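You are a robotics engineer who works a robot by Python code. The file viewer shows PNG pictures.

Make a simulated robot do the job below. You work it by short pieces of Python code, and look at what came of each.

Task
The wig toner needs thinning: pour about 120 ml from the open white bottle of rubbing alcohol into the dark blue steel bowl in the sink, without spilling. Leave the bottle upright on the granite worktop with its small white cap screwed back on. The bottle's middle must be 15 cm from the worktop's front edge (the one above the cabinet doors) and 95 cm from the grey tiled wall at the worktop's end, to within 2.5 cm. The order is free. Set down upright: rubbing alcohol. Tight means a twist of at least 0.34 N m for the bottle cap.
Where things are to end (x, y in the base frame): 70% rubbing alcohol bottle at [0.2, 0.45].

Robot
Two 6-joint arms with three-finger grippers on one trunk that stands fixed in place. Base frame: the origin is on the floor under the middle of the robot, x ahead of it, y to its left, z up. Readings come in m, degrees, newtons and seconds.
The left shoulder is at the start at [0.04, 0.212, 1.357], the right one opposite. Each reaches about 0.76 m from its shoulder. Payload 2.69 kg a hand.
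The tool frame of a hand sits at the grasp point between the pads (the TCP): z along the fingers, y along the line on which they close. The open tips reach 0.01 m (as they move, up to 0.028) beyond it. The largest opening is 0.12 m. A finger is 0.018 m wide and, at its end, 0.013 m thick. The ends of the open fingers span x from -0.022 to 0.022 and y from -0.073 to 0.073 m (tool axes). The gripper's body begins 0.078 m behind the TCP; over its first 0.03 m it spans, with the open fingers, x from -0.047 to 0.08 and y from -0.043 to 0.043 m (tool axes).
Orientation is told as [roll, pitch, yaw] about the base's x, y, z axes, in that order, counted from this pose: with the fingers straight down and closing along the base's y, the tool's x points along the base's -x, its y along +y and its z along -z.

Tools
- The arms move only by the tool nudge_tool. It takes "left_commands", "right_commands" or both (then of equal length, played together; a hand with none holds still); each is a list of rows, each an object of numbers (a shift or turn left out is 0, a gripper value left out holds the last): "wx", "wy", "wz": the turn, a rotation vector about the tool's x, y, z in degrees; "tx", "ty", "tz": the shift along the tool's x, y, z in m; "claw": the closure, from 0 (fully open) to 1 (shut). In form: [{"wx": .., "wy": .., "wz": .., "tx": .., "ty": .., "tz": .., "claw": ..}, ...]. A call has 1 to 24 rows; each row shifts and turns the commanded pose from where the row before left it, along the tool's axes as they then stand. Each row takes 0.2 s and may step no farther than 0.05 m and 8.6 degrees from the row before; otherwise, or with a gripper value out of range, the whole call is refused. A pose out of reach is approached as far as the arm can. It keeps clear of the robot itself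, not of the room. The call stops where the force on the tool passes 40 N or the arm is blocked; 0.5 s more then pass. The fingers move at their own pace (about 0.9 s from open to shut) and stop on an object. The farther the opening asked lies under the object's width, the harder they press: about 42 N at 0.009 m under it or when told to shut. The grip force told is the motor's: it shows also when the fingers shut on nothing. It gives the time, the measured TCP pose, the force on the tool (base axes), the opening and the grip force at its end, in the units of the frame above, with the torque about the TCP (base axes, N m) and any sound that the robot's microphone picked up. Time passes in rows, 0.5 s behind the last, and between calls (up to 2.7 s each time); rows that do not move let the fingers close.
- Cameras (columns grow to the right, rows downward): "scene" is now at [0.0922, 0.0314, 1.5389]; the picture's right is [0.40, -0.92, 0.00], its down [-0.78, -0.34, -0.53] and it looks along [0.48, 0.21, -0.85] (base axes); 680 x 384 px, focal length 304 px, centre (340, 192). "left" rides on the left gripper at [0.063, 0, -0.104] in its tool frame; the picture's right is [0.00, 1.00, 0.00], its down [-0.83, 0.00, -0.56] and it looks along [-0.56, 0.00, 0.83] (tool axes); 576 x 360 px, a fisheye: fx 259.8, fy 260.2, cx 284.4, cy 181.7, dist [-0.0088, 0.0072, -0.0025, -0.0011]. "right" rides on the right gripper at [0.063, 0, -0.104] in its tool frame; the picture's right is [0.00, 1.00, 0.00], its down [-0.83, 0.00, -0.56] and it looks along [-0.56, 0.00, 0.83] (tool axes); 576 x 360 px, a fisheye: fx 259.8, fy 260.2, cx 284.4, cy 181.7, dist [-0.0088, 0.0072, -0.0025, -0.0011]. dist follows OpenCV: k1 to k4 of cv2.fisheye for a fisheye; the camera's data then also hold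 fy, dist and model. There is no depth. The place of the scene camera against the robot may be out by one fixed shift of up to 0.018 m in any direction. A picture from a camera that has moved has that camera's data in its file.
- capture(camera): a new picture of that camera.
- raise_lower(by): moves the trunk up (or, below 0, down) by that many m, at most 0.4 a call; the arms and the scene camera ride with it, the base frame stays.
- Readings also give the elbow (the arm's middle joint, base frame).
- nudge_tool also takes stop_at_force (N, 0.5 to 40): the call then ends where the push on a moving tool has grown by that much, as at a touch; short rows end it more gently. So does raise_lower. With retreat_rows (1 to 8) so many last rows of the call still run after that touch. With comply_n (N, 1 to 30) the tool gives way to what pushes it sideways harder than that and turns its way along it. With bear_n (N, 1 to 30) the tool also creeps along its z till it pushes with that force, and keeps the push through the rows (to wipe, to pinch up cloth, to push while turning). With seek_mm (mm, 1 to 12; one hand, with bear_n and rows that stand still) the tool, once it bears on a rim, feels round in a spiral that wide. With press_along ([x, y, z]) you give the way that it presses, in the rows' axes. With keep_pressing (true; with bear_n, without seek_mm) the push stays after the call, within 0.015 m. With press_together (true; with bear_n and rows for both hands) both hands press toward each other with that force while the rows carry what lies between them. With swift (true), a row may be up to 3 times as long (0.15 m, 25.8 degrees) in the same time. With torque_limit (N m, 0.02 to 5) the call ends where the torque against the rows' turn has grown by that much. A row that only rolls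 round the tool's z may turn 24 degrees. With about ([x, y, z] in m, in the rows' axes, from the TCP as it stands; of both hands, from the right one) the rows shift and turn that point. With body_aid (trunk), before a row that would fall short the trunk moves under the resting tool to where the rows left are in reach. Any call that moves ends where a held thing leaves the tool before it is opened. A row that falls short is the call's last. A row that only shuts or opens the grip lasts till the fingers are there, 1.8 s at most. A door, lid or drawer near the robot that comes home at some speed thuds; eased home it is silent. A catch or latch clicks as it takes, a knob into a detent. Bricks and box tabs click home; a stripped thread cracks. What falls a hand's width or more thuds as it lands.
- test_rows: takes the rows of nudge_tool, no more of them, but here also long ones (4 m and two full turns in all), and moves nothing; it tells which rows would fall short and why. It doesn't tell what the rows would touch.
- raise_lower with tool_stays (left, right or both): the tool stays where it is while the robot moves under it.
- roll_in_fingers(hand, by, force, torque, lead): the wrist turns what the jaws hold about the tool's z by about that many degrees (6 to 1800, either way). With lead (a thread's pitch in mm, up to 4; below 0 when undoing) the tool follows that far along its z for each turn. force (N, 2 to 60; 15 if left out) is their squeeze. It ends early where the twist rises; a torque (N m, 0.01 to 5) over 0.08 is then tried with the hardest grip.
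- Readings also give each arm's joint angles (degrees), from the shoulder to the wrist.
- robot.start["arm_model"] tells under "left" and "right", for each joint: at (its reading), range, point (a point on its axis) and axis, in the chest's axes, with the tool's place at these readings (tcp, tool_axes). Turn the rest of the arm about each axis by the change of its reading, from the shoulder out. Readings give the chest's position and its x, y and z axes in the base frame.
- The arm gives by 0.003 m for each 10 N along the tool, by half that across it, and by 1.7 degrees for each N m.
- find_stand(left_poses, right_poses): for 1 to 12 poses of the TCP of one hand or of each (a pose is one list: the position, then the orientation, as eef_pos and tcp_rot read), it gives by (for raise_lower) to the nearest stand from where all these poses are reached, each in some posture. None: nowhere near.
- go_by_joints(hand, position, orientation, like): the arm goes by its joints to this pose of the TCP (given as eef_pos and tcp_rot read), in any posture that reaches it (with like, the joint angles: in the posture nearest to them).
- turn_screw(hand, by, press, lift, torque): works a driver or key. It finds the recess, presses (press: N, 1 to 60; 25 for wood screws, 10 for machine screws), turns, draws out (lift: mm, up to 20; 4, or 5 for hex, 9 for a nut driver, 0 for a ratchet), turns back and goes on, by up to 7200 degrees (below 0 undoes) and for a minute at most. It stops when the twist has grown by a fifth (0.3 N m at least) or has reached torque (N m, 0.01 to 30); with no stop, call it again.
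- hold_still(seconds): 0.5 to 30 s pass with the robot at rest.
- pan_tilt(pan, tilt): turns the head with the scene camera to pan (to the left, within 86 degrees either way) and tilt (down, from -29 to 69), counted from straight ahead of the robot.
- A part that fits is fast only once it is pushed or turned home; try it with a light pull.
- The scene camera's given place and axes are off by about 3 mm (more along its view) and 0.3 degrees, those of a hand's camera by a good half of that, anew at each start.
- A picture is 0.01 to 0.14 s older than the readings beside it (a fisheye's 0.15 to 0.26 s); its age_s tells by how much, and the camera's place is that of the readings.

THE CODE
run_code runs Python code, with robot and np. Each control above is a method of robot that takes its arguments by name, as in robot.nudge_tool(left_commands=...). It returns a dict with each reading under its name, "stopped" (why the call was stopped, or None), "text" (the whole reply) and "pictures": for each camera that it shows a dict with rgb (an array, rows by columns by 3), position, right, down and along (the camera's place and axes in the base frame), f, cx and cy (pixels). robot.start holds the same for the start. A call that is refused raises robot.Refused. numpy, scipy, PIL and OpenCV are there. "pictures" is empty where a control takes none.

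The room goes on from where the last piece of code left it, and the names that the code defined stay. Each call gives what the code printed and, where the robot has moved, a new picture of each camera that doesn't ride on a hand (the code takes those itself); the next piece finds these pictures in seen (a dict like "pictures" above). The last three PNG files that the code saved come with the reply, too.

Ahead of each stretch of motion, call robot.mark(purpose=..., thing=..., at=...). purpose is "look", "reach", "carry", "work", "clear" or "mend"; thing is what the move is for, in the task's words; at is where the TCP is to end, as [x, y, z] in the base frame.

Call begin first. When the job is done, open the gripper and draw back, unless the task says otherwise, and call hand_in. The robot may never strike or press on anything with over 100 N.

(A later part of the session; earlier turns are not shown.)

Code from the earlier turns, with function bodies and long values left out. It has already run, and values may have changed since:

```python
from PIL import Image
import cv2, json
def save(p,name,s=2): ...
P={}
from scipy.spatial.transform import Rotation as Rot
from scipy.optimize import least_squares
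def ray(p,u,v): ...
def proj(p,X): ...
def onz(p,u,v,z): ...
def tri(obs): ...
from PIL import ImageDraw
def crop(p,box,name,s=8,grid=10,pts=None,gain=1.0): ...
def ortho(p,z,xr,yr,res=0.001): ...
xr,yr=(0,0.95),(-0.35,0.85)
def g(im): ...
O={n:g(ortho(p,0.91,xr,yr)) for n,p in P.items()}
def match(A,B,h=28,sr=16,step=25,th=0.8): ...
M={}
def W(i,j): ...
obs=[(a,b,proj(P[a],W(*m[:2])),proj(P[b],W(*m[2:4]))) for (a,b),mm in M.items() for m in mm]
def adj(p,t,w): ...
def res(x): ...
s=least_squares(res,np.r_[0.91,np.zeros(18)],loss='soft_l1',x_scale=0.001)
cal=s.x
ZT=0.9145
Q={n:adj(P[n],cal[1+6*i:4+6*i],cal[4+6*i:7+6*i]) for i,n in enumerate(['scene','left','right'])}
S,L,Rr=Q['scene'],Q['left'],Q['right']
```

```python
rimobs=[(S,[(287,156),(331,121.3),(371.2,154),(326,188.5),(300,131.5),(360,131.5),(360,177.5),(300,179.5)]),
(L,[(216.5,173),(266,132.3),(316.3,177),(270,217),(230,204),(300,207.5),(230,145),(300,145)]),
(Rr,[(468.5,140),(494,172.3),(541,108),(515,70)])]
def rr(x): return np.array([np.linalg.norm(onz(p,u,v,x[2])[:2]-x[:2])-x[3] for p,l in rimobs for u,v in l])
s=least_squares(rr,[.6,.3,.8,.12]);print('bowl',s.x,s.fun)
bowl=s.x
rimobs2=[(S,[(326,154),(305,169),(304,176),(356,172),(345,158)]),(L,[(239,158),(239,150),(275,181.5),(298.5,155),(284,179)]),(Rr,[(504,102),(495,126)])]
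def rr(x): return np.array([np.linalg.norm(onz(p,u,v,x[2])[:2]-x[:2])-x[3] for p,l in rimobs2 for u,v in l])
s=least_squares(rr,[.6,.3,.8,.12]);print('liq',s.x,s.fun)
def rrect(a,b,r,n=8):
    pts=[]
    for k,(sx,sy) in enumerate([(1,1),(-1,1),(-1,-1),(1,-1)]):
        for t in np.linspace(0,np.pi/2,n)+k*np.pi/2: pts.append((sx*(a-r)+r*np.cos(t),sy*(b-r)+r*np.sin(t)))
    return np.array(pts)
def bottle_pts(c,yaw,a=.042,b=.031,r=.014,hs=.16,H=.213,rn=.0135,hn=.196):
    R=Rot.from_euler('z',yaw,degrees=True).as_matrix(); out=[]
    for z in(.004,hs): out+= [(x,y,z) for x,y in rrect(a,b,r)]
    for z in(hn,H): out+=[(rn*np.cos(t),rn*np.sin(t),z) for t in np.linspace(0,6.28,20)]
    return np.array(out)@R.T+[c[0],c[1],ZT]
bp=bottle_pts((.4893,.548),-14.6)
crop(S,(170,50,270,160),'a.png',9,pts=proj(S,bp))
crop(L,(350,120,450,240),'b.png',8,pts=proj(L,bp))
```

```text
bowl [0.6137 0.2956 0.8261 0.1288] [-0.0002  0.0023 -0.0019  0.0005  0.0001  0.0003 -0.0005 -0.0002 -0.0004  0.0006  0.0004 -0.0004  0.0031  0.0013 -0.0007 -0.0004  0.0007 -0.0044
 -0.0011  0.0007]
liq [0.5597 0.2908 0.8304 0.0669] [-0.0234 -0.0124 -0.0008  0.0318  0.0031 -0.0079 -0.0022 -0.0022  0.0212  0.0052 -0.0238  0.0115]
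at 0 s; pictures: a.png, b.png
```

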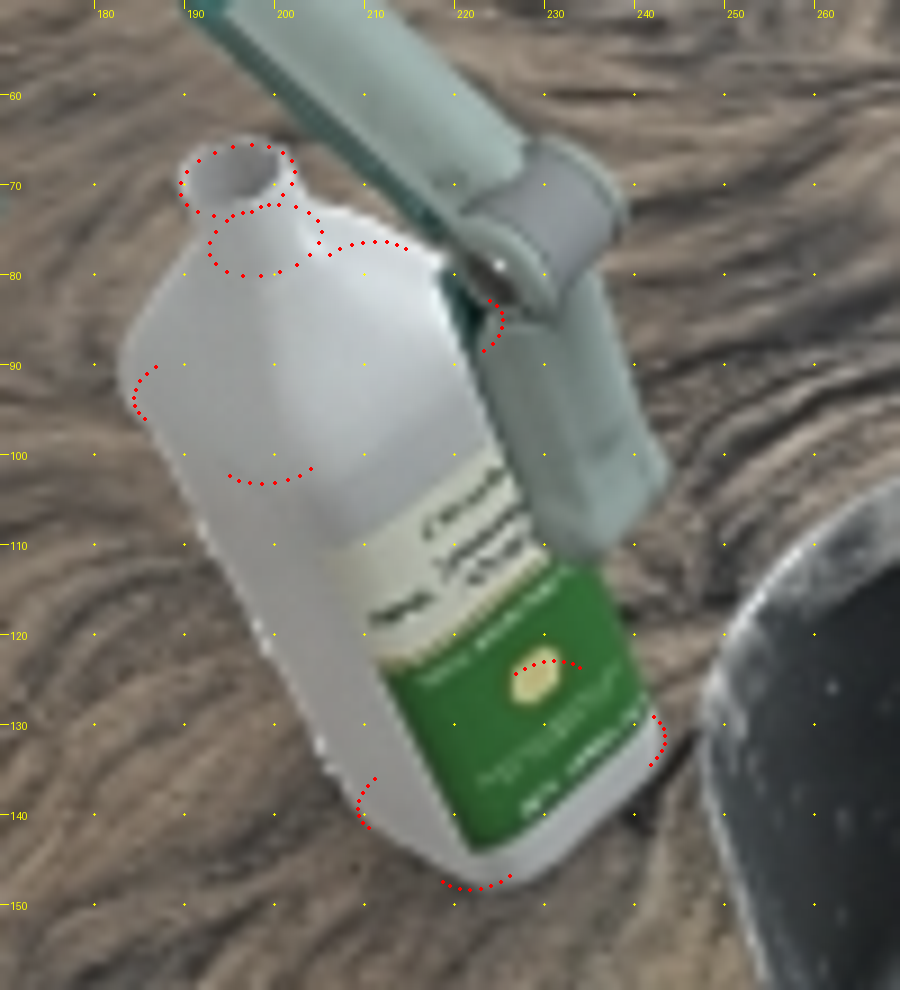

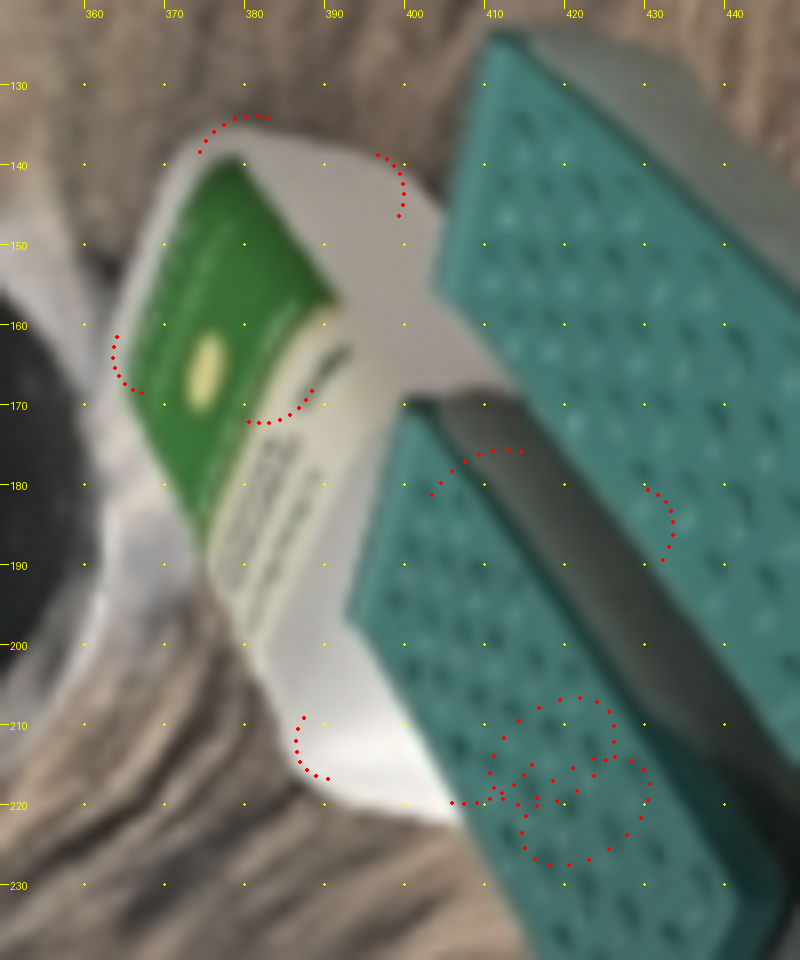

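```python
AM=robot.start['arm_model']
R0=np.diag([-1.,1,-1])
def rpy2R(r): return Rot.from_euler('xyz',r,degrees=True).as_matrix()@R0
def R2rpy(R): return Rot.from_matrix(R@R0.T).as_euler('xyz',degrees=True)
def rod(a,t):
    K=np.array([[0,-a[2],a[1]],[a[2],0,-a[0]],[-a[1],a[0],0]]);return np.eye(3)+np.sin(t)*K+(1-np.cos(t))*K@K
JI=[0,1,3,4,5,6]
def fk(h,q,cz=1.3563,full=False):
    m=AM[h];R=np.eye(3);t=np.array([0,0,cz]);pts=[]
    for k,i in enumerate(JI):
        a=np.array(m['axis'][i]);a=a/np.linalg.norm(a);p=np.array(m['point'][i])
        pts.append(R@p+t)
        Ri=rod(a,np.radians(q[k]-m['at'][i])); t=t+R@(p-Ri@p);R=R@Ri
    p=R@np.array(m['tcp'])+t;Rt=R@np.array(m['tool_axes']).T
    return (p,Rt,pts) if full else (p,Rt)
LO=np.array([AM['left']['range'][i][0] for i in JI]);HI=np.array([AM['left']['range'][i][1] for i in JI])
def ik(h,p,R,q0,cz=1.3563):
    def f(q):
        a,B=fk(h,q,cz);return np.r_[a-p,0.2*Rot.from_matrix(B@R.T).as_rotvec()]
    s=least_squares(f,np.clip(q0,LO+.01,HI-.01),bounds=(LO,HI),max_nfev=60,xtol=1e-7,ftol=1e-7,gtol=1e-12)
    return s.x,np.linalg.norm(s.fun)
def ikall(h,p,R,cz=1.3563):
    out=[]
    for a in([20,20,80],[-10,120,100]):
        for w in([0,-60,0],[0,60,0],[140,-60,0],[-140,-60,0],[90,60,-120],[-90,60,120],[90,-60,-120],[-90,-60,120]):
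            q,e=ik(h,np.array(p),R,np.array(a+w,float),cz)
            if e<1e-3 and not any(np.abs(q-o).max()<2 for o in out): out.append(q)
    return out
def side(yaw,pitch,roll=0):
    y,p=np.radians([yaw,pitch]);z=np.array([np.cos(y)*np.cos(p),np.sin(y)*np.cos(p),-np.sin(p)])
    x=np.array([np.cos(y)*np.sin(p),np.sin(y)*np.sin(p),np.cos(p)])
    return np.c_[x,np.cross(z,x),z]@rod([0,0,1],np.radians(roll))
qL=np.array(robot.start['left_joint angles'])[JI];qR=np.array(robot.start['right_joint angles'])[JI]
print(fk('left',qL),fk('right',qR))
np.set_printoptions(precision=3)
def show(n,h,p,R,cz=1.3563):
    print(n,[ (np.round(q).astype(int).tolist(), np.round(fk(h,q,cz,True)[2][2],2).tolist()) for q in ikall(h,p,R,cz)])
for cz in(1.3563,1.26):
  for pit in(15,30,45):
    show(f'grasp {cz} {pit}','left',[.489,.547,1.025],side(-14,pit),cz)
    show(f'grasp76 {cz} {pit}','left',[.489,.547,1.025],side(76,pit),cz)
show('cap','left',[.254,.339,.93],R0)
show('final','left',[.2,.45,1.125],R0)
for c in[(.35,.16),(.39,.12),(.43,.08)]:
    show(f'screw {c}','left',[*c,1.125],R0)
r=robot.hold_still(seconds=2);print(r['text'])
```

```text
(array([0.3109, 0.3429, 1.2788]), array([[-1.    , -0.    , -0.0012],
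       [-0.    ,  1.    , -0.0005],
       [ 0.0012, -0.0005, -1.    ]])) (array([ 0.5519, -0.2122,  1.1361]), array([[-1.    , -0.    , -0.0014],
       [-0.    ,  1.    ,  0.0001],
       [ 0.0014,  0.0001, -1.    ]]))
grasp 1.3563 15 [([27, 48, 23, -49, 58, -108], [0.15, 0.43, 1.19]), ([27, 48, 23, 131, -58, 72], [0.15, 0.43, 1.19])]
grasp76 1.3563 15 [([30, 16, 54, -61, -66, -92], [0.21, 0.29, 1.13]), ([30, 16, 54, 118, 66, 88], [0.21, 0.29, 1.13])]
grasp 1.3563 30 [([19, 52, 44, -72, 50, -77], [0.13, 0.44, 1.2]), ([19, 52, 44, 108, -49, 103], [0.13, 0.44, 1.2])]
grasp76 1.3563 30 [([32, 21, 63, -39, -73, -107], [0.21, 0.31, 1.14]), ([32, 21, 63, 141, 73, 73], [0.21, 0.31, 1.14])]
grasp 1.3563 45 [([27, 52, 48, 81, -59, 123], [0.15, 0.44, 1.21]), ([27, 52, 48, -99, 59, -57], [0.15, 0.44, 1.21])]
grasp76 1.3563 45 [([36, 26, 63, -20, -81, -116], [0.22, 0.34, 1.16]), ([36, 26, 63, 160, 81, 64], [0.22, 0.34, 1.16])]
grasp 1.26 15 [([7, 62, 60, -42, 41, -84], [0.08, 0.47, 1.13]), ([7, 62, 60, 138, -41, 96], [0.08, 0.47, 1.13])]
grasp76 1.26 15 [([30, 20, 76, -52, -77, -112], [0.2, 0.31, 1.04]), ([30, 20, 76, 128, 77, 68], [0.2, 0.31, 1.04])]
grasp 1.26 30 [([12, 65, 65, -72, 47, -56], [0.09, 0.48, 1.14]), ([12, 65, 65, 108, -47, 124], [0.09, 0.48, 1.14]), ([-63, 115, 65, 60, 41, -127], [0.16, 0.48, 1.29]), ([-63, 115, 65, -120, -40, 53], [0.16, 0.48, 1.29])]
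grasp76 1.26 30 [([35, 24, 79, -33, -87, -121], [0.22, 0.33, 1.06]), ([35, 24, 79, 147, 87, 59], [0.22, 0.33, 1.06])]
grasp 1.26 45 [([28, 61, 63, 81, -67, 139], [0.13, 0.47, 1.15]), ([28, 61, 63, -99, 67, -41], [0.13, 0.47, 1.15]), ([-57, 119, 63, 28, 34, -96], [0.18, 0.47, 1.31]), ([-57, 119, 63, -152, -33, 84], [0.18, 0.47, 1.31])]
grasp76 1.26 45 [([42, 29, 75, -17, -96, -125], [0.23, 0.35, 1.09]), ([42, 29, 75, 163, 96, 55], [0.23, 0.35, 1.09])]
cap [([-11, 39, 118, 38, -101, 18], [0.02, 0.39, 1.13]), ([-11, 39, 118, -142, 101, -162], [0.02, 0.39, 1.13])]
final []
screw (0.35, 0.16) []
screw (0.39, 0.12) []
screw (0.43, 0.08) []
time: 2.0
left_eef_pos: [0.312, 0.3434, 1.2788]
left_tcp_rot: [0.0, 0.0, 0.0]
left_ft_force: [-0.5, -0.8, -0.4]
left_mean force: [0.0, 0.13, -0.19]
left_torque: [0.0, 0.02, -0.02]
left_width: 0.1197
left_finger_force: 0.1
left_joint angles: [-6.0, 142.4, 0.0, 115.6, 137.7, -64.3, 17.0]
left_elbow: [0.0939, 0.3907, 1.5873]
right_eef_pos: [0.5526, -0.213, 1.1364]
right_tcp_rot: [-0.1, 0.2, 0.0]
right_ft_force: [0.8, -0.6, 0.3]
right_mean force: [-0.27, 0.13, 0.05]
right_torque: [0.01, -0.04, -0.01]
right_width: 0.1199
right_finger_force: 0.1
right_joint angles: [69.6, 0.0, 0.0, 45.5, 0.0, -115.2, 0.0]
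right_elbow: [0.3236, -0.2127, 1.2819]
trunk travel left (down, up): [-0.483, 0.014]
chest position: [-0.0007, -0.0003, 1.3563]
chest axes: [[1.0, 0.0, -0.0002], [0.0, 1.0, -0.0001], [0.0002, 0.0001, 1.0]]
head pan, tilt: [23.5, 58.1]
at 2 s; pictures: scene
```

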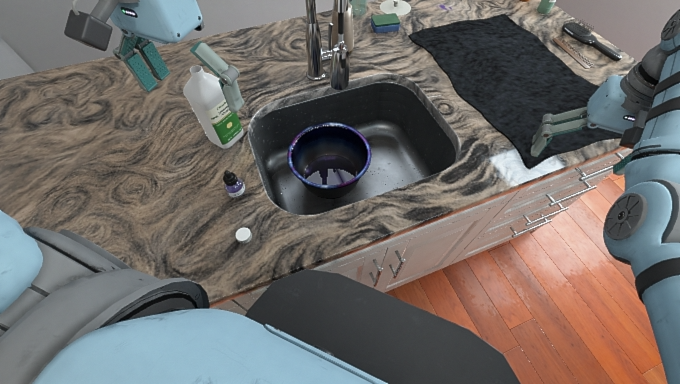

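```python
import time
def wrist_map(h):
    m=AM[h]
    q1,q2,q4=np.meshgrid(np.arange(-66,170.1,2),np.arange(-23,147.1,2),np.arange(2,144.1,2),indexing='ij')
    qs=np.stack([q1.ravel(),q2.ravel(),q4.ravel()],1)
    w=np.tile(np.array(m['point'][5]),(len(qs),1));fa=np.tile(np.array(m['axis'][4]),(len(qs),1))*(-1 if h=='left' else 1)
    for k,i in reversed(list(enumerate([0,1,3]))):
        R=Rot.from_rotvec(np.radians(qs[:,k]-m['at'][i])[:,None]*np.array(m['axis'][i]));p=np.array(m['point'][i])
        w=R.apply(w-p)+p;fa=R.apply(fa)
    return qs,w,fa
WM={h:wrist_map(h) for h in('left','right')}
def reachmap(h,zdir,z,cz,xs=np.arange(.6,.1,-.04),ys=np.arange(.6,-.21,-.04)):
    qs,w,fa=WM[h];tcp=w+np.array(zdir)*.2204+[0,0,cz]
    ang=np.degrees(np.arccos(np.clip(fa@np.array(zdir),-1,1)));ok=np.abs(tcp[:,2]-z)<.008
    t=tcp[ok];a=ang[ok]
    print(h,zdir,z,cz);print('     '+' '.join(f'{y*100:3.0f}' for y in ys))
    for x in xs:
        row=[]
        for y in ys:
            k=(np.abs(t[:,0]-x)<.008)&(np.abs(t[:,1]-y)<.008);row.append(f'{a[k].min():3.0f}' if k.any() else '  .')
        print(f'{x:.2f} '+' '.join(row))
for cz in(1.37,1.25,1.15): reachmap('left',[0,0,-1],1.125,cz)
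reachmap('right',[0,0,-1],1.125,1.37)
reachmap('right',[0,1,0],1.0,1.37)
for i in range(3): print(robot.capture(camera='left')['text'][:300])
```

```text
left [0, 0, -1] 1.125 1.37
      60  56  52  48  44  40  36  32  28  24  20  16  12   8   4  -0  -4  -8 -12 -16 -20
0.60   .   .   .   .   .   .   .   .   .   .   .   .   .   .   .   .   .   .   .   .   .
0.56   .   .   .   .   .   .   .  88  88 102 104 102 100  88   .   .   .   .   .   .   .
0.52   .   .   .   .  88 107 113 118 118 120 122 120 118 115 109   .   .   .   .   .   .
0.48   .   .  89 105 116 120 125 127 128 130 132 130 126 127   .   .   .   .   .   .   .
0.44   .  89  60  53  48  45 131 134 138 138 138 138 136 132   .   .   .   .   .   .   .
0.40  88  59  53  49  45  40  36 139 143 146 146 143 141   .   .   .   .   .   .   .   .
0.36  61  56  53  50  46  41  35 140 147 151 152 149 145   .   .   .   .   .   .   .   .
0.32  62  62  63  61  54  47  40  29 148 156 158 152   .   .   .   .   .   .   .   .   .
0.28  78   .   .   .   .  67  51  36  26 160 163 153   .   .   .   .   .   .   .   .   .
0.24   .   .   .   .   .   .   .  49   .   .   .   .   .   .   .   .   .   .   .   .   .
0.20   .   .   .   .   .   .   .   .   .   .   .   .   .   .   .   .   .   .   .   .   .
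0.16   .   .   .   .   .   .   .   .   .   .   .   .   .   .   .   .   .   .   .   .   .
0.12   .   .   .   .   .   .   .   .   .   .   .   .   .   .   .   .   .   .   .   .   .
left [0, 0, -1] 1.125 1.25
      60  56  52  48  44  40  36  32  28  24  20  16  12   8   4  -0  -4  -8 -12 -16 -20
0.60   .   .   .   .   .   .   .   .   .   .   .   .   .   .   .   .   .   .   .   .   .
0.56   .   .   .   .   .   .   . 102 102 102 102 102 114   .   .   .   .   .   .   .   .
0.52   .   .   .   . 101 103 124 128 130 132 132 132 130 126 122 101   .   .   .   .   .
0.48   .   .   .  78 125 133 137 140 142 144 144 144 142 139 135   .   .   .   .   .   .
0.44   .  86  78  71  65 143 145 150 152 154 154 154 150 147   .   .   .   .   .   .   .
0.40  87  77  72  68  63  60 153 155 159 162 162 161 157   .   .   .   .   .   .   .   .
0.36  79  75  73  70  65  61  54 159 165 169 170 168 163   .   .   .   .   .   .   .   .
0.32  81  81  81  78  74  66  58  50 166 173 176 169   .   .   .   .   .   .   .   .   .
0.28  92 101 116   .  94  80  68  53 159 165 167 163   .   .   .   .   .   .   .   .   .
0.24   .   .   .   .   .   .  85  61  45 155 157 155   .   .   .   .   .   .   .   .   .
0.20   .   .   .   .   .   .   .  83   .   .   .   .   .   .   .   .   .   .   .   .   .
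0.16   .   .   .   .   .   .   .   .   .   .   .   .   .   .   .   .   .   .   .   .   .
0.12   .   .   .   .   .   .   .   .   .   .   .   .   .   .   .   .   .   .   .   .   .
left [0, 0, -1] 1.125 1.15
      60  56  52  48  44  40  36  32  28  24  20  16  12   8   4  -0  -4  -8 -12 -16 -20
0.60   .   .   .   .   .   .   .   .   .   .   .   .   .   .   .   .   .   .   .   .   .
0.56   .   .   .   .   .   .   .   .   .   .   .   .   .   .   .   .   .   .   .   .   .
0.52   .   .   .   .   .   . 113 114 128 130 130 128 126 113   .   .   .   .   .   .   .
0.48   .   .   .   . 112 133 138 144 146 148 148 146 146 140 134   .   .   .   .   .   .
0.44   .   . 100  89 140 148 152 154 158 158 158 158 156 154 150   .   .   .   .   .   .
0.40   .  99  89  83  81 157 160 164 168 168 170 168 166 162   .   .   .   .   .   .   .
0.36  99  92  88  84  80  76 169 173 175 177 178 177 174   .   .   .   .   .   .   .   .
0.32  95  93  91  88  83  79  72 171 170 170 170 171 171   .   .   .   .   .   .   .   .
0.28  98  99  98  95  91  84  77  71 161 160 160 161   .   .   .   .   .   .   .   .   .
0.24 106 111 112 110 104  93  84  72 151 150 150 151   .   .   .   .   .   .   .   .   .
0.20 120 134   .   . 128 109  94  79 141 138 138 139   .   .   .   .   .   .   .   .   .
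0.16   .   .   .   .   .   . 106  88  76 126 126 128   .   .   .   .   .   .   .   .   .
0.12   .   .   .   .   .   . 122  98  82   .   . 120   .   .   .   .   .   .   .   .   .
right [0, 0, -1] 1.125 1.37
      60  56  52  48  44  40  36  32  28  24  20  16  12   8   4  -0  -4  -8 -12 -16 -20
0.60   .   .   .   .   .   .   .   .   .   .   .   .   .   .   .   .   .   .   .   .   .
0.56   .   .   .   .   .   .   .   .   .   .   .   .   .   .   .   .   .  88 100 102 104
0.52   .   .   .   .   .   .   .   .   .   .   .   .   .   .   .   . 109 115 118 120 122
0.48   .   .   .   .   .   .   .   .   .   .   .   .   .   .   .   .   . 127 126 130 132
0.44   .   .   .   .   .   .   .   .   .   .   .   .   .   .   .   .   . 132 136 138 138
0.40   .   .   .   .   .   .   .   .   .   .   .   .   .   .   .   .   .   . 141 143 146
0.36   .   .   .   .   .   .   .   .   .   .   .   .   .   .   .   .   .   . 145 149 152
0.32   .   .   .   .   .   .   .   .   .   .   .   .   .   .   .   .   .   .   . 151 158
0.28   .   .   .   .   .   .   .   .   .   .   .   .   .   .   .   .   .   .   . 153 163
0.24   .   .   .   .   .   .   .   .   .   .   .   .   .   .   .   .   .   .   .   .   .
0.20   .   .   .   .   .   .   .   .   .   .   .   .   .   .   .   .   .   .   .   .   .
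0.16   .   .   .   .   .   .   .   .   .   .   .   .   .   .   .   .   .   .   .   .   .
0.12   .   .   .   .   .   .   .   .   .   .   .   .   .   .   .   .   .   .   .   .   .
right [0, 1, 0] 1.0 1.37
      60  56  52  48  44  40  36  32  28  24  20  16  12   8   4  -0  -4  -8 -12 -16 -20
0.60   .   .   .   .   .   .   .   .   .   .   .   .   .   .   .   .   .   .   .   .   .
0.56   .   .   .   .   .   .   .   .   .   .   .   .   .   .   .   .   .   .   .   .   .
0.52   .   .   .   .   .   .   .   .   .   .   .   .   .   .   .   .   .   .   .   .   .
0.48   .   .   .   .   .   .   .   .   .   .   .   .   .   .   .   .   .   .   .   .   .
0.44   .   .   .   .   .   .   .   .   .   .   .   .   .   .   .   .   .   .   .   .   .
0.40   .   .   .   .   .   .   .   .   .   .   .  73  77  83  87  91  93  98 103   .   .
0.36   .   .   .   .   .   .   .   .   .   .  69  76  81  85  87  90  93  95 100 104 110
0.32   .   .   .   .   .   .   .   .   .   .  75  79  83  86  88  90  92  94  97 101 107
0.28   .   .   .   .   .   .   .   .   .   .   .  82  85  88  89  90  91  92  95  97 101
0.24   .   .   .   .   .   .   .   .   .   .   .  85  87  89  90  90  90  91  91  95  99
0.20   .   .   .   .   .   .   .   .   .   .   .   .  89  90  90  90  89  89  90  92  96
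0.16   .   .   .   .   .   .   .   .   .   .   .   .  91  91  91  89  88  88  88  90  94
0.12   .   .   .   .   .   .   .   .   .   .   .   .  92  92  91  89  87  87  86  89  92
taken
taken
taken
at 2 s; pictures: none, as the robot has not moved
```

```python
for cz in(1.15,1.1,1.05,1.0,.95):
    for c in[(.2,.45),(.21,.44)]:
        show(f'final {cz} {c}','left',[*c,1.145],R0,cz)
try: print(robot.find_stand(left_poses=[[.2,.45,1.145,0,0,0]])['text'])
except Exception as e: print(e)
for pit in(0,15,30):
    for yaw in(-90,-60,-30,0,30,60,90,120,150):
        show(f'place {pit} {yaw}','left',[.2,.45,1.025],side(yaw,pit))
for u,v in[(215,304),(300,270),(400,233),(500,194),(600,155)]: 
    p=onz(S,u,v,ZT);print('edge',p,p[0]+p[1])
im=Image.fromarray(ortho(S,ZT,xr,yr));d=ImageDraw.Draw(im)
for x in np.arange(0,.95,.1):
    for y in np.arange(-.3,.85,.1):
        j,i=(yr[1]-y)*1000,(xr[1]-x)*1000;d.ellipse([j-2,i-2,j+2,i+2],fill=(255,255,0));d.text((j+3,i),f'{x:.1f},{y:.1f}',fill=(255,255,0))
im.save('a.png')
```

```text
final 1.15 (0.2, 0.45) []
final 1.15 (0.21, 0.44) []
final 1.1 (0.2, 0.45) [([29, 123, 99, 127, -114, 8], [-0.01, 0.46, 1.25]), ([29, 123, 99, -53, 114, -172], [-0.01, 0.46, 1.25])]
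final 1.1 (0.21, 0.44) [([26, 126, 99, 129, -110, 8], [-0.01, 0.45, 1.27]), ([26, 126, 99, -51, 110, -172], [-0.01, 0.45, 1.27])]
final 1.05 (0.2, 0.45) [([21, 135, 87, 134, -114, -3], [-0.01, 0.42, 1.25])]
final 1.05 (0.21, 0.44) [([19, 137, 87, 136, -111, -2], [-0.0, 0.41, 1.26])]
final 1.0 (0.2, 0.45) []
final 1.0 (0.21, 0.44) []
final 0.95 (0.2, 0.45) []
final 0.95 (0.21, 0.44) []
by: -0.3
place 0 -90 []
place 0 -60 []
place 0 -30 [([-49, 55, 64, 15, 81, -149], [-0.07, 0.45, 1.23])]
place 0 0 [([-63, 49, 92, -130, -62, -1], [-0.12, 0.43, 1.24])]
place 0 30 [([-57, 32, 109, -103, -56, -39], [-0.15, 0.37, 1.2]), ([-57, 32, 109, 77, 56, 141], [-0.15, 0.37, 1.2])]
place 0 60 [([-41, 12, 114, -88, -67, -71], [-0.13, 0.27, 1.12]), ([-41, 12, 114, 92, 67, 109], [-0.13, 0.27, 1.12])]
place 0 90 [([-20, 4, 106, -86, -91, -85], [-0.04, 0.23, 1.07]), ([-20, 4, 106, 94, 91, 95], [-0.04, 0.23, 1.07])]
place 0 120 []
place 0 150 []
place 15 -90 []
place 15 -60 [([-32, 64, 50, 161, -95, 46], [-0.0, 0.48, 1.23]), ([-32, 64, 50, -19, 95, -134], [-0.0, 0.48, 1.23])]
place 15 -30 []
place 15 0 []
place 15 30 []
place 15 60 [([-45, 19, 129, -63, -71, -87], [-0.14, 0.31, 1.14]), ([-45, 19, 129, 117, 71, 93], [-0.14, 0.31, 1.14])]
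place 15 90 [([-21, 7, 120, -69, -96, -97], [-0.04, 0.25, 1.08]), ([-21, 7, 120, 111, 96, 83], [-0.04, 0.25, 1.08])]
place 15 120 []
place 15 150 []
place 30 -90 [([-7, 65, 48, 120, -110, 48], [0.05, 0.48, 1.23]), ([-7, 65, 48, -60, 110, -132], [0.05, 0.48, 1.23])]
place 30 -60 []
place 30 -30 []
place 30 0 []
place 30 30 []
place 30 60 [([-46, 34, 139, -37, -85, -91], [-0.12, 0.38, 1.17]), ([-46, 34, 139, 143, 85, 89], [-0.12, 0.38, 1.17])]
place 30 90 [([-20, 17, 131, -47, -109, -101], [-0.03, 0.3, 1.08]), ([-20, 17, 131, 133, 109, 79], [-0.03, 0.3, 1.08])]
place 30 120 []
place 30 150 []
edge [0.106 0.313 0.914] 0.41867683553894214
edge [0.235 0.188 0.914] 0.42366654298585815
edge [0.401 0.02  0.914] 0.42098518080260305
edge [ 0.598 -0.173  0.914] 0.4245901387876301
edge [ 0.828 -0.399  0.914] 0.4288086874085548
at 2 s; pictures: scene, a.png
```

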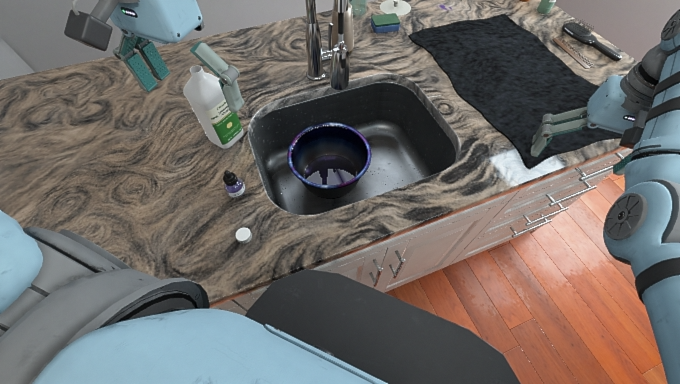

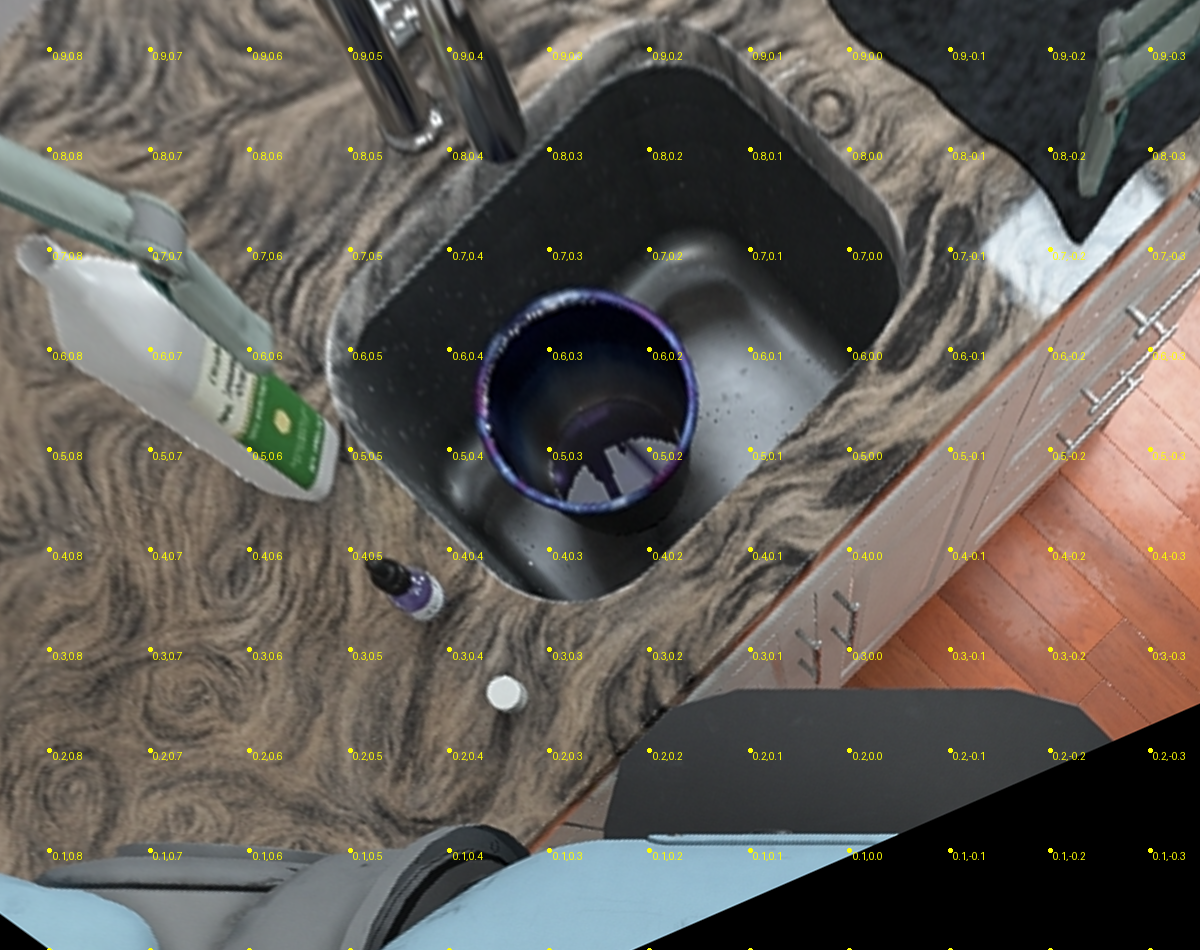

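```python
def one(n,h,p,R,q0,cz):
    q,e=ik(h,np.array(p,float),R,np.array(q0,float),cz);print(n,cz,np.round(q,1),'ERR %.4f'%e if e>5e-4 else '');return q
for cz in(1.356,1.32,1.29,1.26):
    for yaw in(30,-20):
        for z in(.945,1.03): one(f'Lcap {yaw} {z}','left',[.254,.339,z],side(yaw,73,180),[-11,39,118,38,-100,18],cz)
    for c in[(.50,-.02),(.51,-.03),(.52,-.04),(.52,-.025)]:
        one(f'  Lrel {c}','left',[c[0],c[1]+.006,.945],side(-80,73,180),[50,-18,40,20,-70,60],cz)
        one(f'  Rrel {c}','right',[*c,.945],R0,[50,-20,30,0,-80,0],cz)
for cz in(1.37,1.356,1.32,1.29):
    for c in[(.52,-.04),(.53,-.04),(.535,-.035),(.54,-.045)]:
        for z in(1.14,1.18): one(f'Rscrew {c} {z}','right',[*c,z],R0,[80,-20,30,0,-100,0],cz)
```

```text
Lcap 30 0.945 1.356 [-23.1  37.8 131.8  21.3 -91.   53.1] 
Lcap 30 1.03 1.356 [-17.2  57.3 144.   40.1 -99.2  71.4] ERR 0.0044
Lcap -20 0.945 1.356 [-31.9  59.2 126.4  44.1 -63.8  12.3] 
Lcap -20 1.03 1.356 [-35.1  90.  139.   50.7 -57.4  40.1] ERR 0.0166
  Lrel (0.5, -0.02) 1.356 [ 46.4 -19.3  41.2   2.4 -82.4 -66.7] 
  Rrel (0.5, -0.02) 1.356 [ 58.5 -21.3  18.6 -11.2 -79.1  20.5] 
  Lrel (0.51, -0.03) 1.356 [ 53.1 -19.5  28.1   3.9 -75.5 -65.7] 
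  Rrel (0.51, -0.03) 1.356 [ 62.1 -19.8  12.   -9.4 -75.1  20. ] ERR 0.0030
  Lrel (0.52, -0.04) 1.356 [ 60.9 -19.8  12.    6.1 -65.8 -65.2] ERR 0.0049
  Rrel (0.52, -0.04) 1.356 [ 62.4 -18.5  12.   -8.7 -74.5  18.6] ERR 0.0068
  Lrel (0.52, -0.025) 1.356 [ 61.1 -18.3  12.    7.2 -66.8 -66.8] ERR 0.0014
  Rrel (0.52, -0.025) 1.356 [ 62.3 -20.   12.   -9.4 -73.8  20.1] ERR 0.0103
Lcap 30 0.945 1.32 [-21.6  45.1 138.1  27.6 -95.9  60.3] 
Lcap 30 1.03 1.32 [-10.9  67.  144.   53.6 -98.6  77. ] ERR 0.0167
Lcap -20 0.945 1.32 [-38.8  77.9 132.4  45.9 -54.2  28.9] 
Lcap -20 1.03 1.32 [-24.5  90.  142.7  59.7 -67.1  39. ] ERR 0.0260
  Lrel (0.5, -0.02) 1.32 [ 45.8 -20.4  50.7   1.4 -91.3 -65.8] 
  Rrel (0.5, -0.02) 1.32 [ 53.4 -22.6  37.1 -13.2 -92.7  17.9] 
  Lrel (0.51, -0.03) 1.32 [ 50.4 -20.6  41.8   2.4 -86.6 -64.7] 
  Rrel (0.51, -0.03) 1.32 [ 56.9 -20.8  31.2 -11.2 -89.8  17.7] 
  Lrel (0.52, -0.04) 1.32 [ 57.  -20.7  28.5   4.1 -79.5 -63.6] 
  Rrel (0.52, -0.04) 1.32 [ 62.  -19.1  21.3  -8.9 -84.7  17.8] 
  Lrel (0.52, -0.025) 1.32 [ 54.2 -19.4  34.8   4.2 -83.2 -65. ] 
  Rrel (0.52, -0.025) 1.32 [ 66.3 -20.4  12.   -8.2 -79.3  20.3] ERR 0.0023
Lcap 30 0.945 1.29 [-19.7  52.3 142.7  34.2 -98.6  67.3] 
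Lcap 30 1.03 1.29 [ -5.2  74.5 144.   64.2 -97.4  80.4] ERR 0.0230
Lcap -20 0.945 1.29 [-40.1  90.  136.6  46.5 -52.   40.8] ERR 0.0099
Lcap -20 1.03 1.29 [-14.7  90.  144.   68.8 -74.   37.3] ERR 0.0308
  Lrel (0.5, -0.02) 1.29 [ 46.6 -21.2  56.2   1.  -97.5 -65. ] 
  Rrel (0.5, -0.02) 1.29 [ 53.9 -23.   43.3 -13.1 -99.4  16.8] ERR 0.0021
  Lrel (0.51, -0.03) 1.29 [ 50.5 -21.4  48.4   1.8 -93.4 -63.8] 
  Rrel (0.51, -0.03) 1.29 [ 56.1 -21.6  39.7 -12.  -97.5  16.6] 
  Lrel (0.52, -0.04) 1.29 [ 55.5 -21.5  38.4   3.1 -88.  -62.7] 
  Rrel (0.52, -0.04) 1.29 [ 59.3 -19.9  33.9 -10.  -94.7  16.4] 
  Lrel (0.52, -0.025) 1.29 [ 53.6 -20.1  42.9   3.5 -90.7 -64.1] 
  Rrel (0.52, -0.025) 1.29 [ 62.4 -21.2  27.1  -9.6 -91.1  18.8] 
Lcap 30 0.945 1.26 [-15.3  60.3 144.   44.2 -99.3  73.2] ERR 0.0087
Lcap 30 1.03 1.26 [  1.5  79.9 144.   73.6 -97.5  82.1] ERR 0.0259
Lcap -20 0.945 1.26 [-32.   90.  140.2  53.4 -60.5  39.7] ERR 0.0199
Lcap -20 1.03 1.26 [ -4.5  90.  144.   78.1 -80.2  35.4] ERR 0.0333
  Lrel (0.5, -0.02) 1.26 [  48.2  -21.9   60.2    0.9 -103.   -64. ] 
  Rrel (0.5, -0.02) 1.26 [  55.8  -23.    46.8  -12.  -105.    16.3] ERR 0.0054
  Lrel (0.51, -0.03) 1.26 [ 51.8 -22.1  53.    1.7 -99.1 -62.9] 
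  Rrel (0.51, -0.03) 1.26 [  57.   -22.2   45.   -12.3 -103.6   16. ] 
  Lrel (0.52, -0.04) 1.26 [ 56.1 -22.2  44.3   2.8 -94.4 -61.7] 
  Rrel (0.52, -0.04) 1.26 [  59.7  -20.4   40.2  -10.4 -101.3   15.8] 
  Lrel (0.52, -0.025) 1.26 [ 54.5 -20.7  48.1   3.4 -96.8 -63. ] 
  Rrel (0.52, -0.025) 1.26 [ 61.9 -21.8  35.2 -10.2 -98.7  17.9] 
Rscrew (0.52, -0.04) 1.14 1.37 [  66.3  -21.2   47.1   -9.2 -114.6   15.7] 
Rscrew (0.52, -0.04) 1.18 1.37 [  75.4  -20.6   37.7   -5.7 -115.    17.7] ERR 0.0075
Rscrew (0.53, -0.04) 1.14 1.37 [  70.   -20.4   39.5   -7.3 -110.6   16.7] 
Rscrew (0.53, -0.04) 1.18 1.37 [  75.   -20.3   38.8   -5.6 -114.6   17.3] 
Rscrew (0.535, -0.035) 1.14 1.37 [  73.1  -20.4   32.9   -6.1 -107.    17.8] 
Rscrew (0.535, -0.035) 1.18 1.37 [  78.2  -20.3   32.    -4.3 -110.9   18.4] 
Rscrew (0.54, -0.045) 1.14 1.37 [  74.1  -19.1   31.1   -5.3 -106.    16.9] 
Rscrew (0.54, -0.045) 1.18 1.37 [  79.2  -19.    30.    -3.7 -109.8   17.4] 
Rscrew (0.52, -0.04) 1.14 1.356 [  69.2  -21.1   44.4   -8.1 -115.    16.4] ERR 0.0028
Rscrew (0.52, -0.04) 1.18 1.356 [  78.7  -20.4   34.3   -4.4 -115.    18.3] ERR 0.0090
Rscrew (0.53, -0.04) 1.14 1.356 [  71.6  -20.4   39.6   -6.8 -112.2   16.8] 
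Rscrew (0.53, -0.04) 1.18 1.356 [  77.8  -20.1   36.4   -4.6 -115.    17.8] ERR 0.0010
Rscrew (0.535, -0.035) 1.14 1.356 [  74.7  -20.4   33.    -5.6 -108.6   18. ] 
Rscrew (0.535, -0.035) 1.18 1.356 [  80.5  -20.2   30.7   -3.5 -111.7   18.7] 
Rscrew (0.54, -0.045) 1.14 1.356 [  75.7  -19.1   31.2   -4.9 -107.6   17. ] 
Rscrew (0.54, -0.045) 1.18 1.356 [  81.5  -18.9   28.6   -2.9 -110.6   17.7] 
Rscrew (0.52, -0.04) 1.14 1.32 [  77.7  -20.5   35.3   -4.7 -115.    18.2] ERR 0.0087
Rscrew (0.52, -0.04) 1.18 1.32 [  86.7  -19.9   26.4   -1.2 -115.    19.4] ERR 0.0098
Rscrew (0.53, -0.04) 1.14 1.32 [  76.9  -20.2   37.3   -4.9 -115.    17.6] ERR 0.0006
Rscrew (0.53, -0.04) 1.18 1.32 [  85.5  -19.6   28.8   -1.7 -115.    18.9] ERR 0.0024
Rscrew (0.535, -0.035) 1.14 1.32 [  79.8  -20.2   31.1   -3.8 -111.5   18.6] 
Rscrew (0.535, -0.035) 1.18 1.32 [  87.9  -19.8   23.7   -0.8 -111.8   19.5] 
Rscrew (0.54, -0.045) 1.14 1.32 [  80.8  -18.9   29.1   -3.2 -110.4   17.6] 
Rscrew (0.54, -0.045) 1.18 1.32 [  89.6  -18.5   20.1   -0.1 -109.7   18.5] 
Rscrew (0.52, -0.04) 1.14 1.29 [  84.5  -20.1   28.4   -2.1 -115.    19.2] ERR 0.0100
Rscrew (0.52, -0.04) 1.18 1.29 [ 101.8  -19.3    2.     4.  -104.7   19.8] ERR 0.0074
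Rscrew (0.53, -0.04) 1.14 1.29 [  83.4  -19.8   30.8   -2.4 -115.    18.6] ERR 0.0024
Rscrew (0.53, -0.04) 1.18 1.29 [ 101.7  -18.9    2.     3.9 -103.3   19.4] ERR 0.0011
Rscrew (0.535, -0.035) 1.14 1.29 [  85.5  -19.9   26.4   -1.7 -112.2   19.3] 
Rscrew (0.535, -0.035) 1.18 1.29 [  96.8  -19.3   12.     2.4 -108.1   20. ] ERR 0.0018
Rscrew (0.54, -0.045) 1.14 1.29 [  86.8  -18.6   23.7   -1.1 -110.6   18.2] 
Rscrew (0.54, -0.045) 1.18 1.29 [  96.8  -18.2   12.     2.2 -107.9   18.7] ERR 0.0027
at 2 s; pictures: none, as the robot has not moved
```

```python
from scipy.spatial.transform import Slerp, RotationSpline
from scipy.interpolate import PchipInterpolator, CubicSpline
st=robot.start
def upd(r):
    global st
    if 'left_eef_pos' in r or 'right_eef_pos' in r: st={**st,**r}
    return r
def pose(h): return np.array(st[h+'_eef_pos']),rpy2R(st[h+'_tcp_rot'])
def qof(h): return np.array(st[h+'_joint angles'])[JI]
def czn(): return st['chest position'][2]
def brief(r,hs=('left','right')):
    upd(r);print('t',r.get('time'),'stopped',r.get('stopped'),'cz',czn())
    for h in hs: print(h,*[f"{k}={r[h+'_'+k]}" for k in('eef_pos','tcp_rot','ft_force','mean force','torque','width','finger_force','joint angles') if h+'_'+k in r])
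    for l in r['text'].split('\n'):
        if not l.startswith(('left_','right_','time','trunk travel','chest','head pan')): print('  >>',l)
def hand_pts(w=0.12):
    h=w/2+.013;P_=[(x,y,z) for x in(-.022,0,.022) for y in(-h,h) for z in(.012 if w>.1 else .028,-.02)]
    P_+=[(x,y,-.035) for x in(-.022,.022) for y in(-h-.012,h+.012)]
    P_+=[(x,y,z) for x in(-.047,0,.047) for y in(-.045,0,.045) for z in(-.078,-.12,-.16,-.22)]
    P_+=[(.085,y,z) for y in(-.025,.025) for z in(-.078,-.13)]
    return np.array(P_)
def cyl(X,c,r,top):
    dr=np.linalg.norm(X[:,:2]-np.array(c),axis=1)-r;dz=X[:,2]-top
    return np.where((dr<0)&(dz<0),np.maximum(dr,dz),np.hypot(np.maximum(dr,0),np.maximum(dz,0))).min()
Rcap=side(-88,77,0)
for pre in([.255,.355,1.03],[.27,.34,1.06]):
    sols=ikall('left',pre,Rcap);print(sols)
    q1=sols[0]
    for t in np.linspace(0,1,11):
        p,R=fk('left',qL+(q1-qL)*t);X=hand_pts()@R.T+p
        print(round(t,1),p,R[:,2],'bottle %.3f drop %.3f'%(cyl(X,(.489,.547),.052,1.13),cyl(X,(.347,.421),.022,1.0)))
```

```text
[]
Traceback (most recent call last):
  File "code11", line 29, in <module>
    q1=sols[0]
       ~~~~^^^
IndexError: list index out of range
at 2 s; pictures: none, as the robot has not moved
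```

```python
for yaw in(-88,-120,-150,180,90,45,0):
    R=side(yaw,77,0)
    for d in(0,.04,.08):
        p=np.array([.254,.339,.948])-d*R[:,2]
        one(f'{yaw} {d}','left',p,R@rod([0,0,1],np.radians(yaw+180)),[-11,45,118,45,-90,18],1.356)
```

```text
-88 0 1.356 [-15.5  53.7 114.6  63.1 -84.9  19. ] 
-88 0.04 1.356 [-18.4  66.8 118.9  72.8 -78.4  24.8] 
-88 0.08 1.356 [-28.2  90.  121.4  86.7 -59.7  29. ] ERR 0.0038
-120 0 1.356 [  -7.1   46.3  110.6   59.1 -100.4   16.8] 
-120 0.04 1.356 [  -5.4   53.6  114.1   67.3 -101.1   21.8] 
-120 0.08 1.356 [  -3.1   61.2  116.4   75.7 -100.8   25.6] 
-150 0 1.356 [  -1.6   39.2  109.3   49.9 -112.7   15.3] 
-150 0.04 1.356 [   1.1   44.9  113.    58.3 -115.    20.7] ERR 0.0031
-150 0.08 1.356 [   3.8   51.6  115.9   67.7 -115.    25.9] ERR 0.0083
180 0 1.356 [  -2.3   36.8  111.8   42.8 -115.    15.1] ERR 0.0117
180 0.04 1.356 [  -1.    44.4  116.9   53.9 -115.    22.2] ERR 0.0210
180 0.08 1.356 [   1.8   51.3  120.6   64.  -115.    28.5] ERR 0.0278
90 0 1.356 [  -8.8   26.4  125.1   14.8 -115.    10.5] ERR 0.0027
90 0.04 1.356 [ -10.    36.7  133.    29.  -115.    21.5] ERR 0.0201
90 0.08 1.356 [  -8.2   47.9  139.5   44.4 -115.    33.8] ERR 0.0305
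45 0 1.356 [ -17.2   34.9  130.1   22.5 -100.8   19.7] 
45 0.04 1.356 [ -15.5   39.8  138.1   28.4 -108.3   26.4] 
45 0.08 1.356 [ -11.    45.2  144.    37.7 -115.    34.1] ERR 0.0044
0 0 1.356 [-25.1  50.4 128.8  37.9 -80.4  29.3] 
0 0.04 1.356 [-30.   66.3 136.6  43.8 -75.2  43.5] 
0 0.08 1.356 [-37.5  90.  143.4  45.9 -64.1  64.6] ERR 0.0077
at 2 s; pictures: none, as the robot has not moved
```

```python
Rcap=side(-108,77,0)
for pre in(np.array([.254,.339,.948])-.085*Rcap[:,2],[.275,.35,1.05]):
    sols=ikall('left',pre,Rcap);print(pre,sols)
    q1=sols[0]
    for t in np.linspace(0,1,11):
        p,R=fk('left',qL+(q1-qL)*t);X=hand_pts()@R.T+p
        print(round(t,1),p,R[:,2],'bottle %.3f drop %.3f'%(cyl(X,(.489,.547),.052,1.13),cyl(X,(.347,.421),.022,1.0)))
def mkrow(p0,Ra,p1,Rb,claw=None):
    t=Ra.T@(np.array(p1)-p0);w=np.degrees(Rot.from_matrix(Ra.T@Rb).as_rotvec())
    d=dict(tx=float(t[0]),ty=float(t[1]),tz=float(t[2]),wx=float(w[0]),wy=float(w[1]),wz=float(w[2]))
    if claw is not None: d['claw']=float(claw)
    return d
print(robot.test_rows(left_commands=[mkrow(*pose('left'),pre,Rcap)])['text'])
for c in[(.495,-.02),(.5,-.02),(.505,-.025)]:
    print(robot.test_rows(right_commands=[mkrow(*pose('right'),[*c,.946],R0)])['text'])
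```

```text
[0.26  0.357 1.031] [array([ -9.982,  70.421, 118.309,  80.982, -88.312,  98.378]), array([ -9.962,  70.413, 118.328, -99.017,  88.339, -81.597]), array([-40.461, 109.594, 118.324, -78.61 ,  43.057, -82.602]), array([-40.447, 109.546, 118.311, 101.367, -43.091,  97.379])]
0.0 [0.311 0.343 1.279] [-0.001 -0.001 -1.   ] bottle 0.204 drop 0.267
0.1 [0.305 0.357 1.259] [-0.024 -0.027 -0.999] bottle 0.192 drop 0.244
0.2 [0.299 0.368 1.237] [-0.042 -0.052 -0.998] bottle 0.184 drop 0.222
0.3 [0.293 0.377 1.213] [-0.056 -0.076 -0.996] bottle 0.182 drop 0.200
0.4 [0.288 0.383 1.188] [-0.066 -0.098 -0.993] bottle 0.185 drop 0.179
0.5 [0.283 0.387 1.162] [-0.073 -0.119 -0.99 ] bottle 0.184 drop 0.160
0.6 [0.278 0.387 1.135] [-0.077 -0.139 -0.987] bottle 0.173 drop 0.136
0.7 [0.273 0.384 1.108] [-0.077 -0.159 -0.984] bottle 0.162 drop 0.108
0.8 [0.269 0.378 1.082] [-0.076 -0.178 -0.981] bottle 0.157 drop 0.083
0.9 [0.264 0.369 1.056] [-0.073 -0.196 -0.978] bottle 0.156 drop 0.061
1.0 [0.26  0.357 1.031] [-0.07  -0.214 -0.974] bottle 0.159 drop 0.050
[0.275, 0.35, 1.05] [array([ -0.663,  64.373, 117.998,  79.816, -99.148,  99.865]), array([  -0.647,   64.368,  118.017, -100.178,   99.169,  -80.109]), array([-39.554, 115.639, 118.011, -71.576,  41.184, -84.367]), array([-39.543, 115.593, 118.001, 108.395, -41.214,  95.624])]
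0.0 [0.311 0.343 1.279] [-0.001 -0.001 -1.   ] bottle 0.204 drop 0.267
0.1 [0.302 0.358 1.262] [-0.024 -0.03  -0.999] bottle 0.195 drop 0.247
0.2 [0.295 0.37  1.242] [-0.043 -0.056 -0.997] bottle 0.189 drop 0.228
0.3 [0.288 0.38  1.22 ] [-0.057 -0.08  -0.995] bottle 0.187 drop 0.208
0.4 [0.283 0.386 1.197] [-0.066 -0.102 -0.993] bottle 0.190 drop 0.189
0.5 [0.28  0.389 1.172] [-0.072 -0.122 -0.99 ] bottle 0.191 drop 0.171
0.6 [0.277 0.389 1.147] [-0.075 -0.141 -0.987] bottle 0.178 drop 0.146
0.7 [0.275 0.385 1.122] [-0.076 -0.16  -0.984] bottle 0.164 drop 0.120
0.8 [0.274 0.377 1.097] [-0.074 -0.178 -0.981] bottle 0.156 drop 0.096
0.9 [0.274 0.365 1.073] [-0.072 -0.196 -0.978] bottle 0.156 drop 0.076
1.0 [0.275 0.35  1.05 ] [-0.07  -0.214 -0.974] bottle 0.156 drop 0.063
every row is in reach
right hand would fall short: row 1 (row 1: the arm would meet the robot's body; short by 0.044 m and 0.0 degrees; no clear posture reaches the last pose from here; with body_aid the robot looks for a place from which the rows are in reach)
right hand would fall short: row 1 (row 1: the arm would meet the robot's body; short by 0.033 m and 0.0 degrees; no clear posture reaches the last pose from here; with body_aid the robot looks for a place from which the rows are in reach)
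every row is in reach
at 2 s; pictures: scene
```

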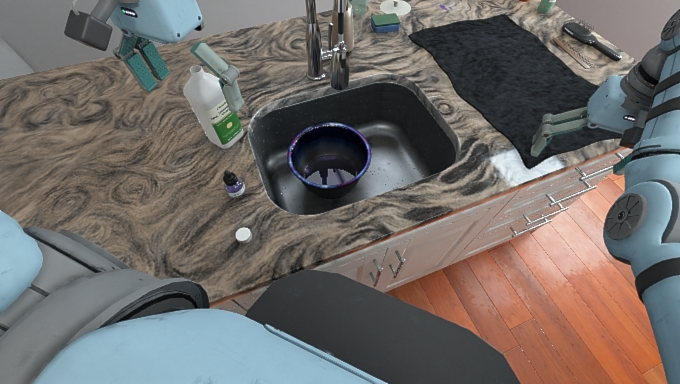

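```python
import re
def tst(h,wps,start=None):
    p,R=start or pose(h);rows=[]
    for p1,R1 in wps: rows.append(mkrow(p,R,p1,R1));p,R=np.array(p1),R1
    return robot.test_rows(**{h+'_commands':rows})['text']
def code(t):
    if t.startswith('every'): return '  ok '
    m=re.findall(r'short by ([\d.]+) m and ([\d.]+)',t)
    return ('b' if 'body;' in t else 'j' if 'joint' in t else 'r')+'%3d '%(float(m[-1][0])*1000) if m else '  ?  '
t0=time.time()
ys=[-.01,-.02,-.03,-.04,-.05,-.06,-.07]
for z in(.946,1.0,1.15):
    print('right z',z,ys)
    for x in(.55,.54,.53,.52,.51,.50,.49): print(x,''.join(code(tst('right',[([x,y,z],R0)])) for y in ys))
print(time.time()-t0)
```

```text
right z 0.946 [-0.01, -0.02, -0.03, -0.04, -0.05, -0.06, -0.07]
0.55 r116 r109 r102 r 94 r 84 r 79 r 76 
0.54 r 93 r 87 r 80 r 71 r 63 r 55 r 49 
0.53 r 70 r 64 r 54 r 44 r 38 r 33 r 23 
0.52 r 45 r 39 r 31 r 21 r 12   ok   ok 
0.51 r 24 r 12 r  6   ok   ok   ok   ok 
0.5 b 44 b 33 b 21 b  7   ok   ok   ok 
0.49 b 64 b 55 b 44 b 34 b 23 b  9   ok 
right z 1.0 [-0.01, -0.02, -0.03, -0.04, -0.05, -0.06, -0.07]
0.55 r 82 r 71 r 64 r 55 r 49 r 39 r 32 
0.54 r 58 r 48 r 39 r 29 r 19 r  8 r  5 
0.53 r 32 r 20 r  9   ok   ok   ok   ok 
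0.52   ok   ok   ok   ok   ok   ok   ok 
0.51 b 34 b 25 b 16 b  7   ok   ok   ok 
0.5 b 51 b 41 b 32 b 24 b 15 b  5   ok 
0.49 b 62 b 53 b 44 b 36 b 28 j182 j176 
right z 1.15 [-0.01, -0.02, -0.03, -0.04, -0.05, -0.06, -0.07]
0.55 r 36 r 28 r 18 r  6   ok   ok   ok 
0.54   ok   ok   ok   ok   ok   ok j120 
0.53 j184 j171 j174 j164 j155 j146 j134 
0.52 j196 j184 j175 j166 j157 j148 j141 
0.51 j198 j186 j177 j173 j164 j155 j146 
0.5 j200 j191 j187 j177 j168 j159 j150 
0.49 j208 j199 j190 j181 j172 j162 j154 
25.17877459526062
at 2 s; pictures: scene
```

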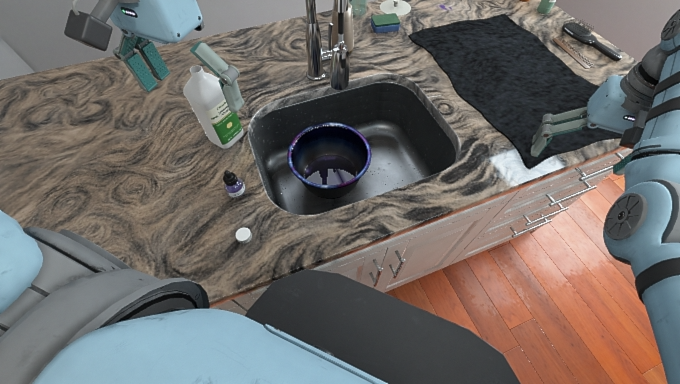

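```python
for pit in(77,70):
    print('left',pit,ys)
    Rc=side(-108,pit,0)
    for x in(.54,.53,.52,.51,.50): 
        print(x,''.join(code(tst('left',[([.275,.35,1.05],Rc),([.254,.339,.948],Rc),([.3,.3,.98],Rc),([.45,.12,.98],side(-60,pit)),([x,y+.005,.948],side(-80,pit))])) for y in ys))
print(tst('left',[([.275,.35,1.05],Rc),([.254,.339,.948],Rc),([.3,.3,.98],Rc),([.45,.12,.98],side(-60,pit)),([.52,-.035,.948],side(-80,pit))]))
```

```text
left 77 [-0.01, -0.02, -0.03, -0.04, -0.05, -0.06, -0.07]
0.54 j 13 j 13 j 13 j 13 j 13 j 13 j 13 
0.53 j 13 j 13 j 13 j 13 j 13 j 13 j 13 
0.52 j 13 j 13 j 13 j 13 j 13 j 13 j 13 
0.51 j 13 j 13 j 13 j 13 j 13 j 13 j 13 
0.5 j 13 j 13 j 13 j 13 j 13 j 13 j 13 
left 70 [-0.01, -0.02, -0.03, -0.04, -0.05, -0.06, -0.07]
0.54 j 18 j 18 j 18 j 18 j 18 j 18 j 18 
0.53 j 18 j 18 j 18 j 18 j 18 j 18 j 18 
0.52 j 18 j 18 j 18 j 18 j 18 j 18 j 18 
0.51 j 18 j 18 j 18 j 18 j 18 j 18 j 18 
0.5 j 18 j 18 j 18 j 18 j 18 j 18 j 18 
left hand would fall short: row 2, 3, 4, 5 (row 2: joint 1 at its end (1 is at the shoulder); short by 0.018 m and 0.0 degrees; another posture of the arm reaches the last pose; with body_aid the robot looks for a place from which the rows are in reach)
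at 2 s; pictures: scene
```

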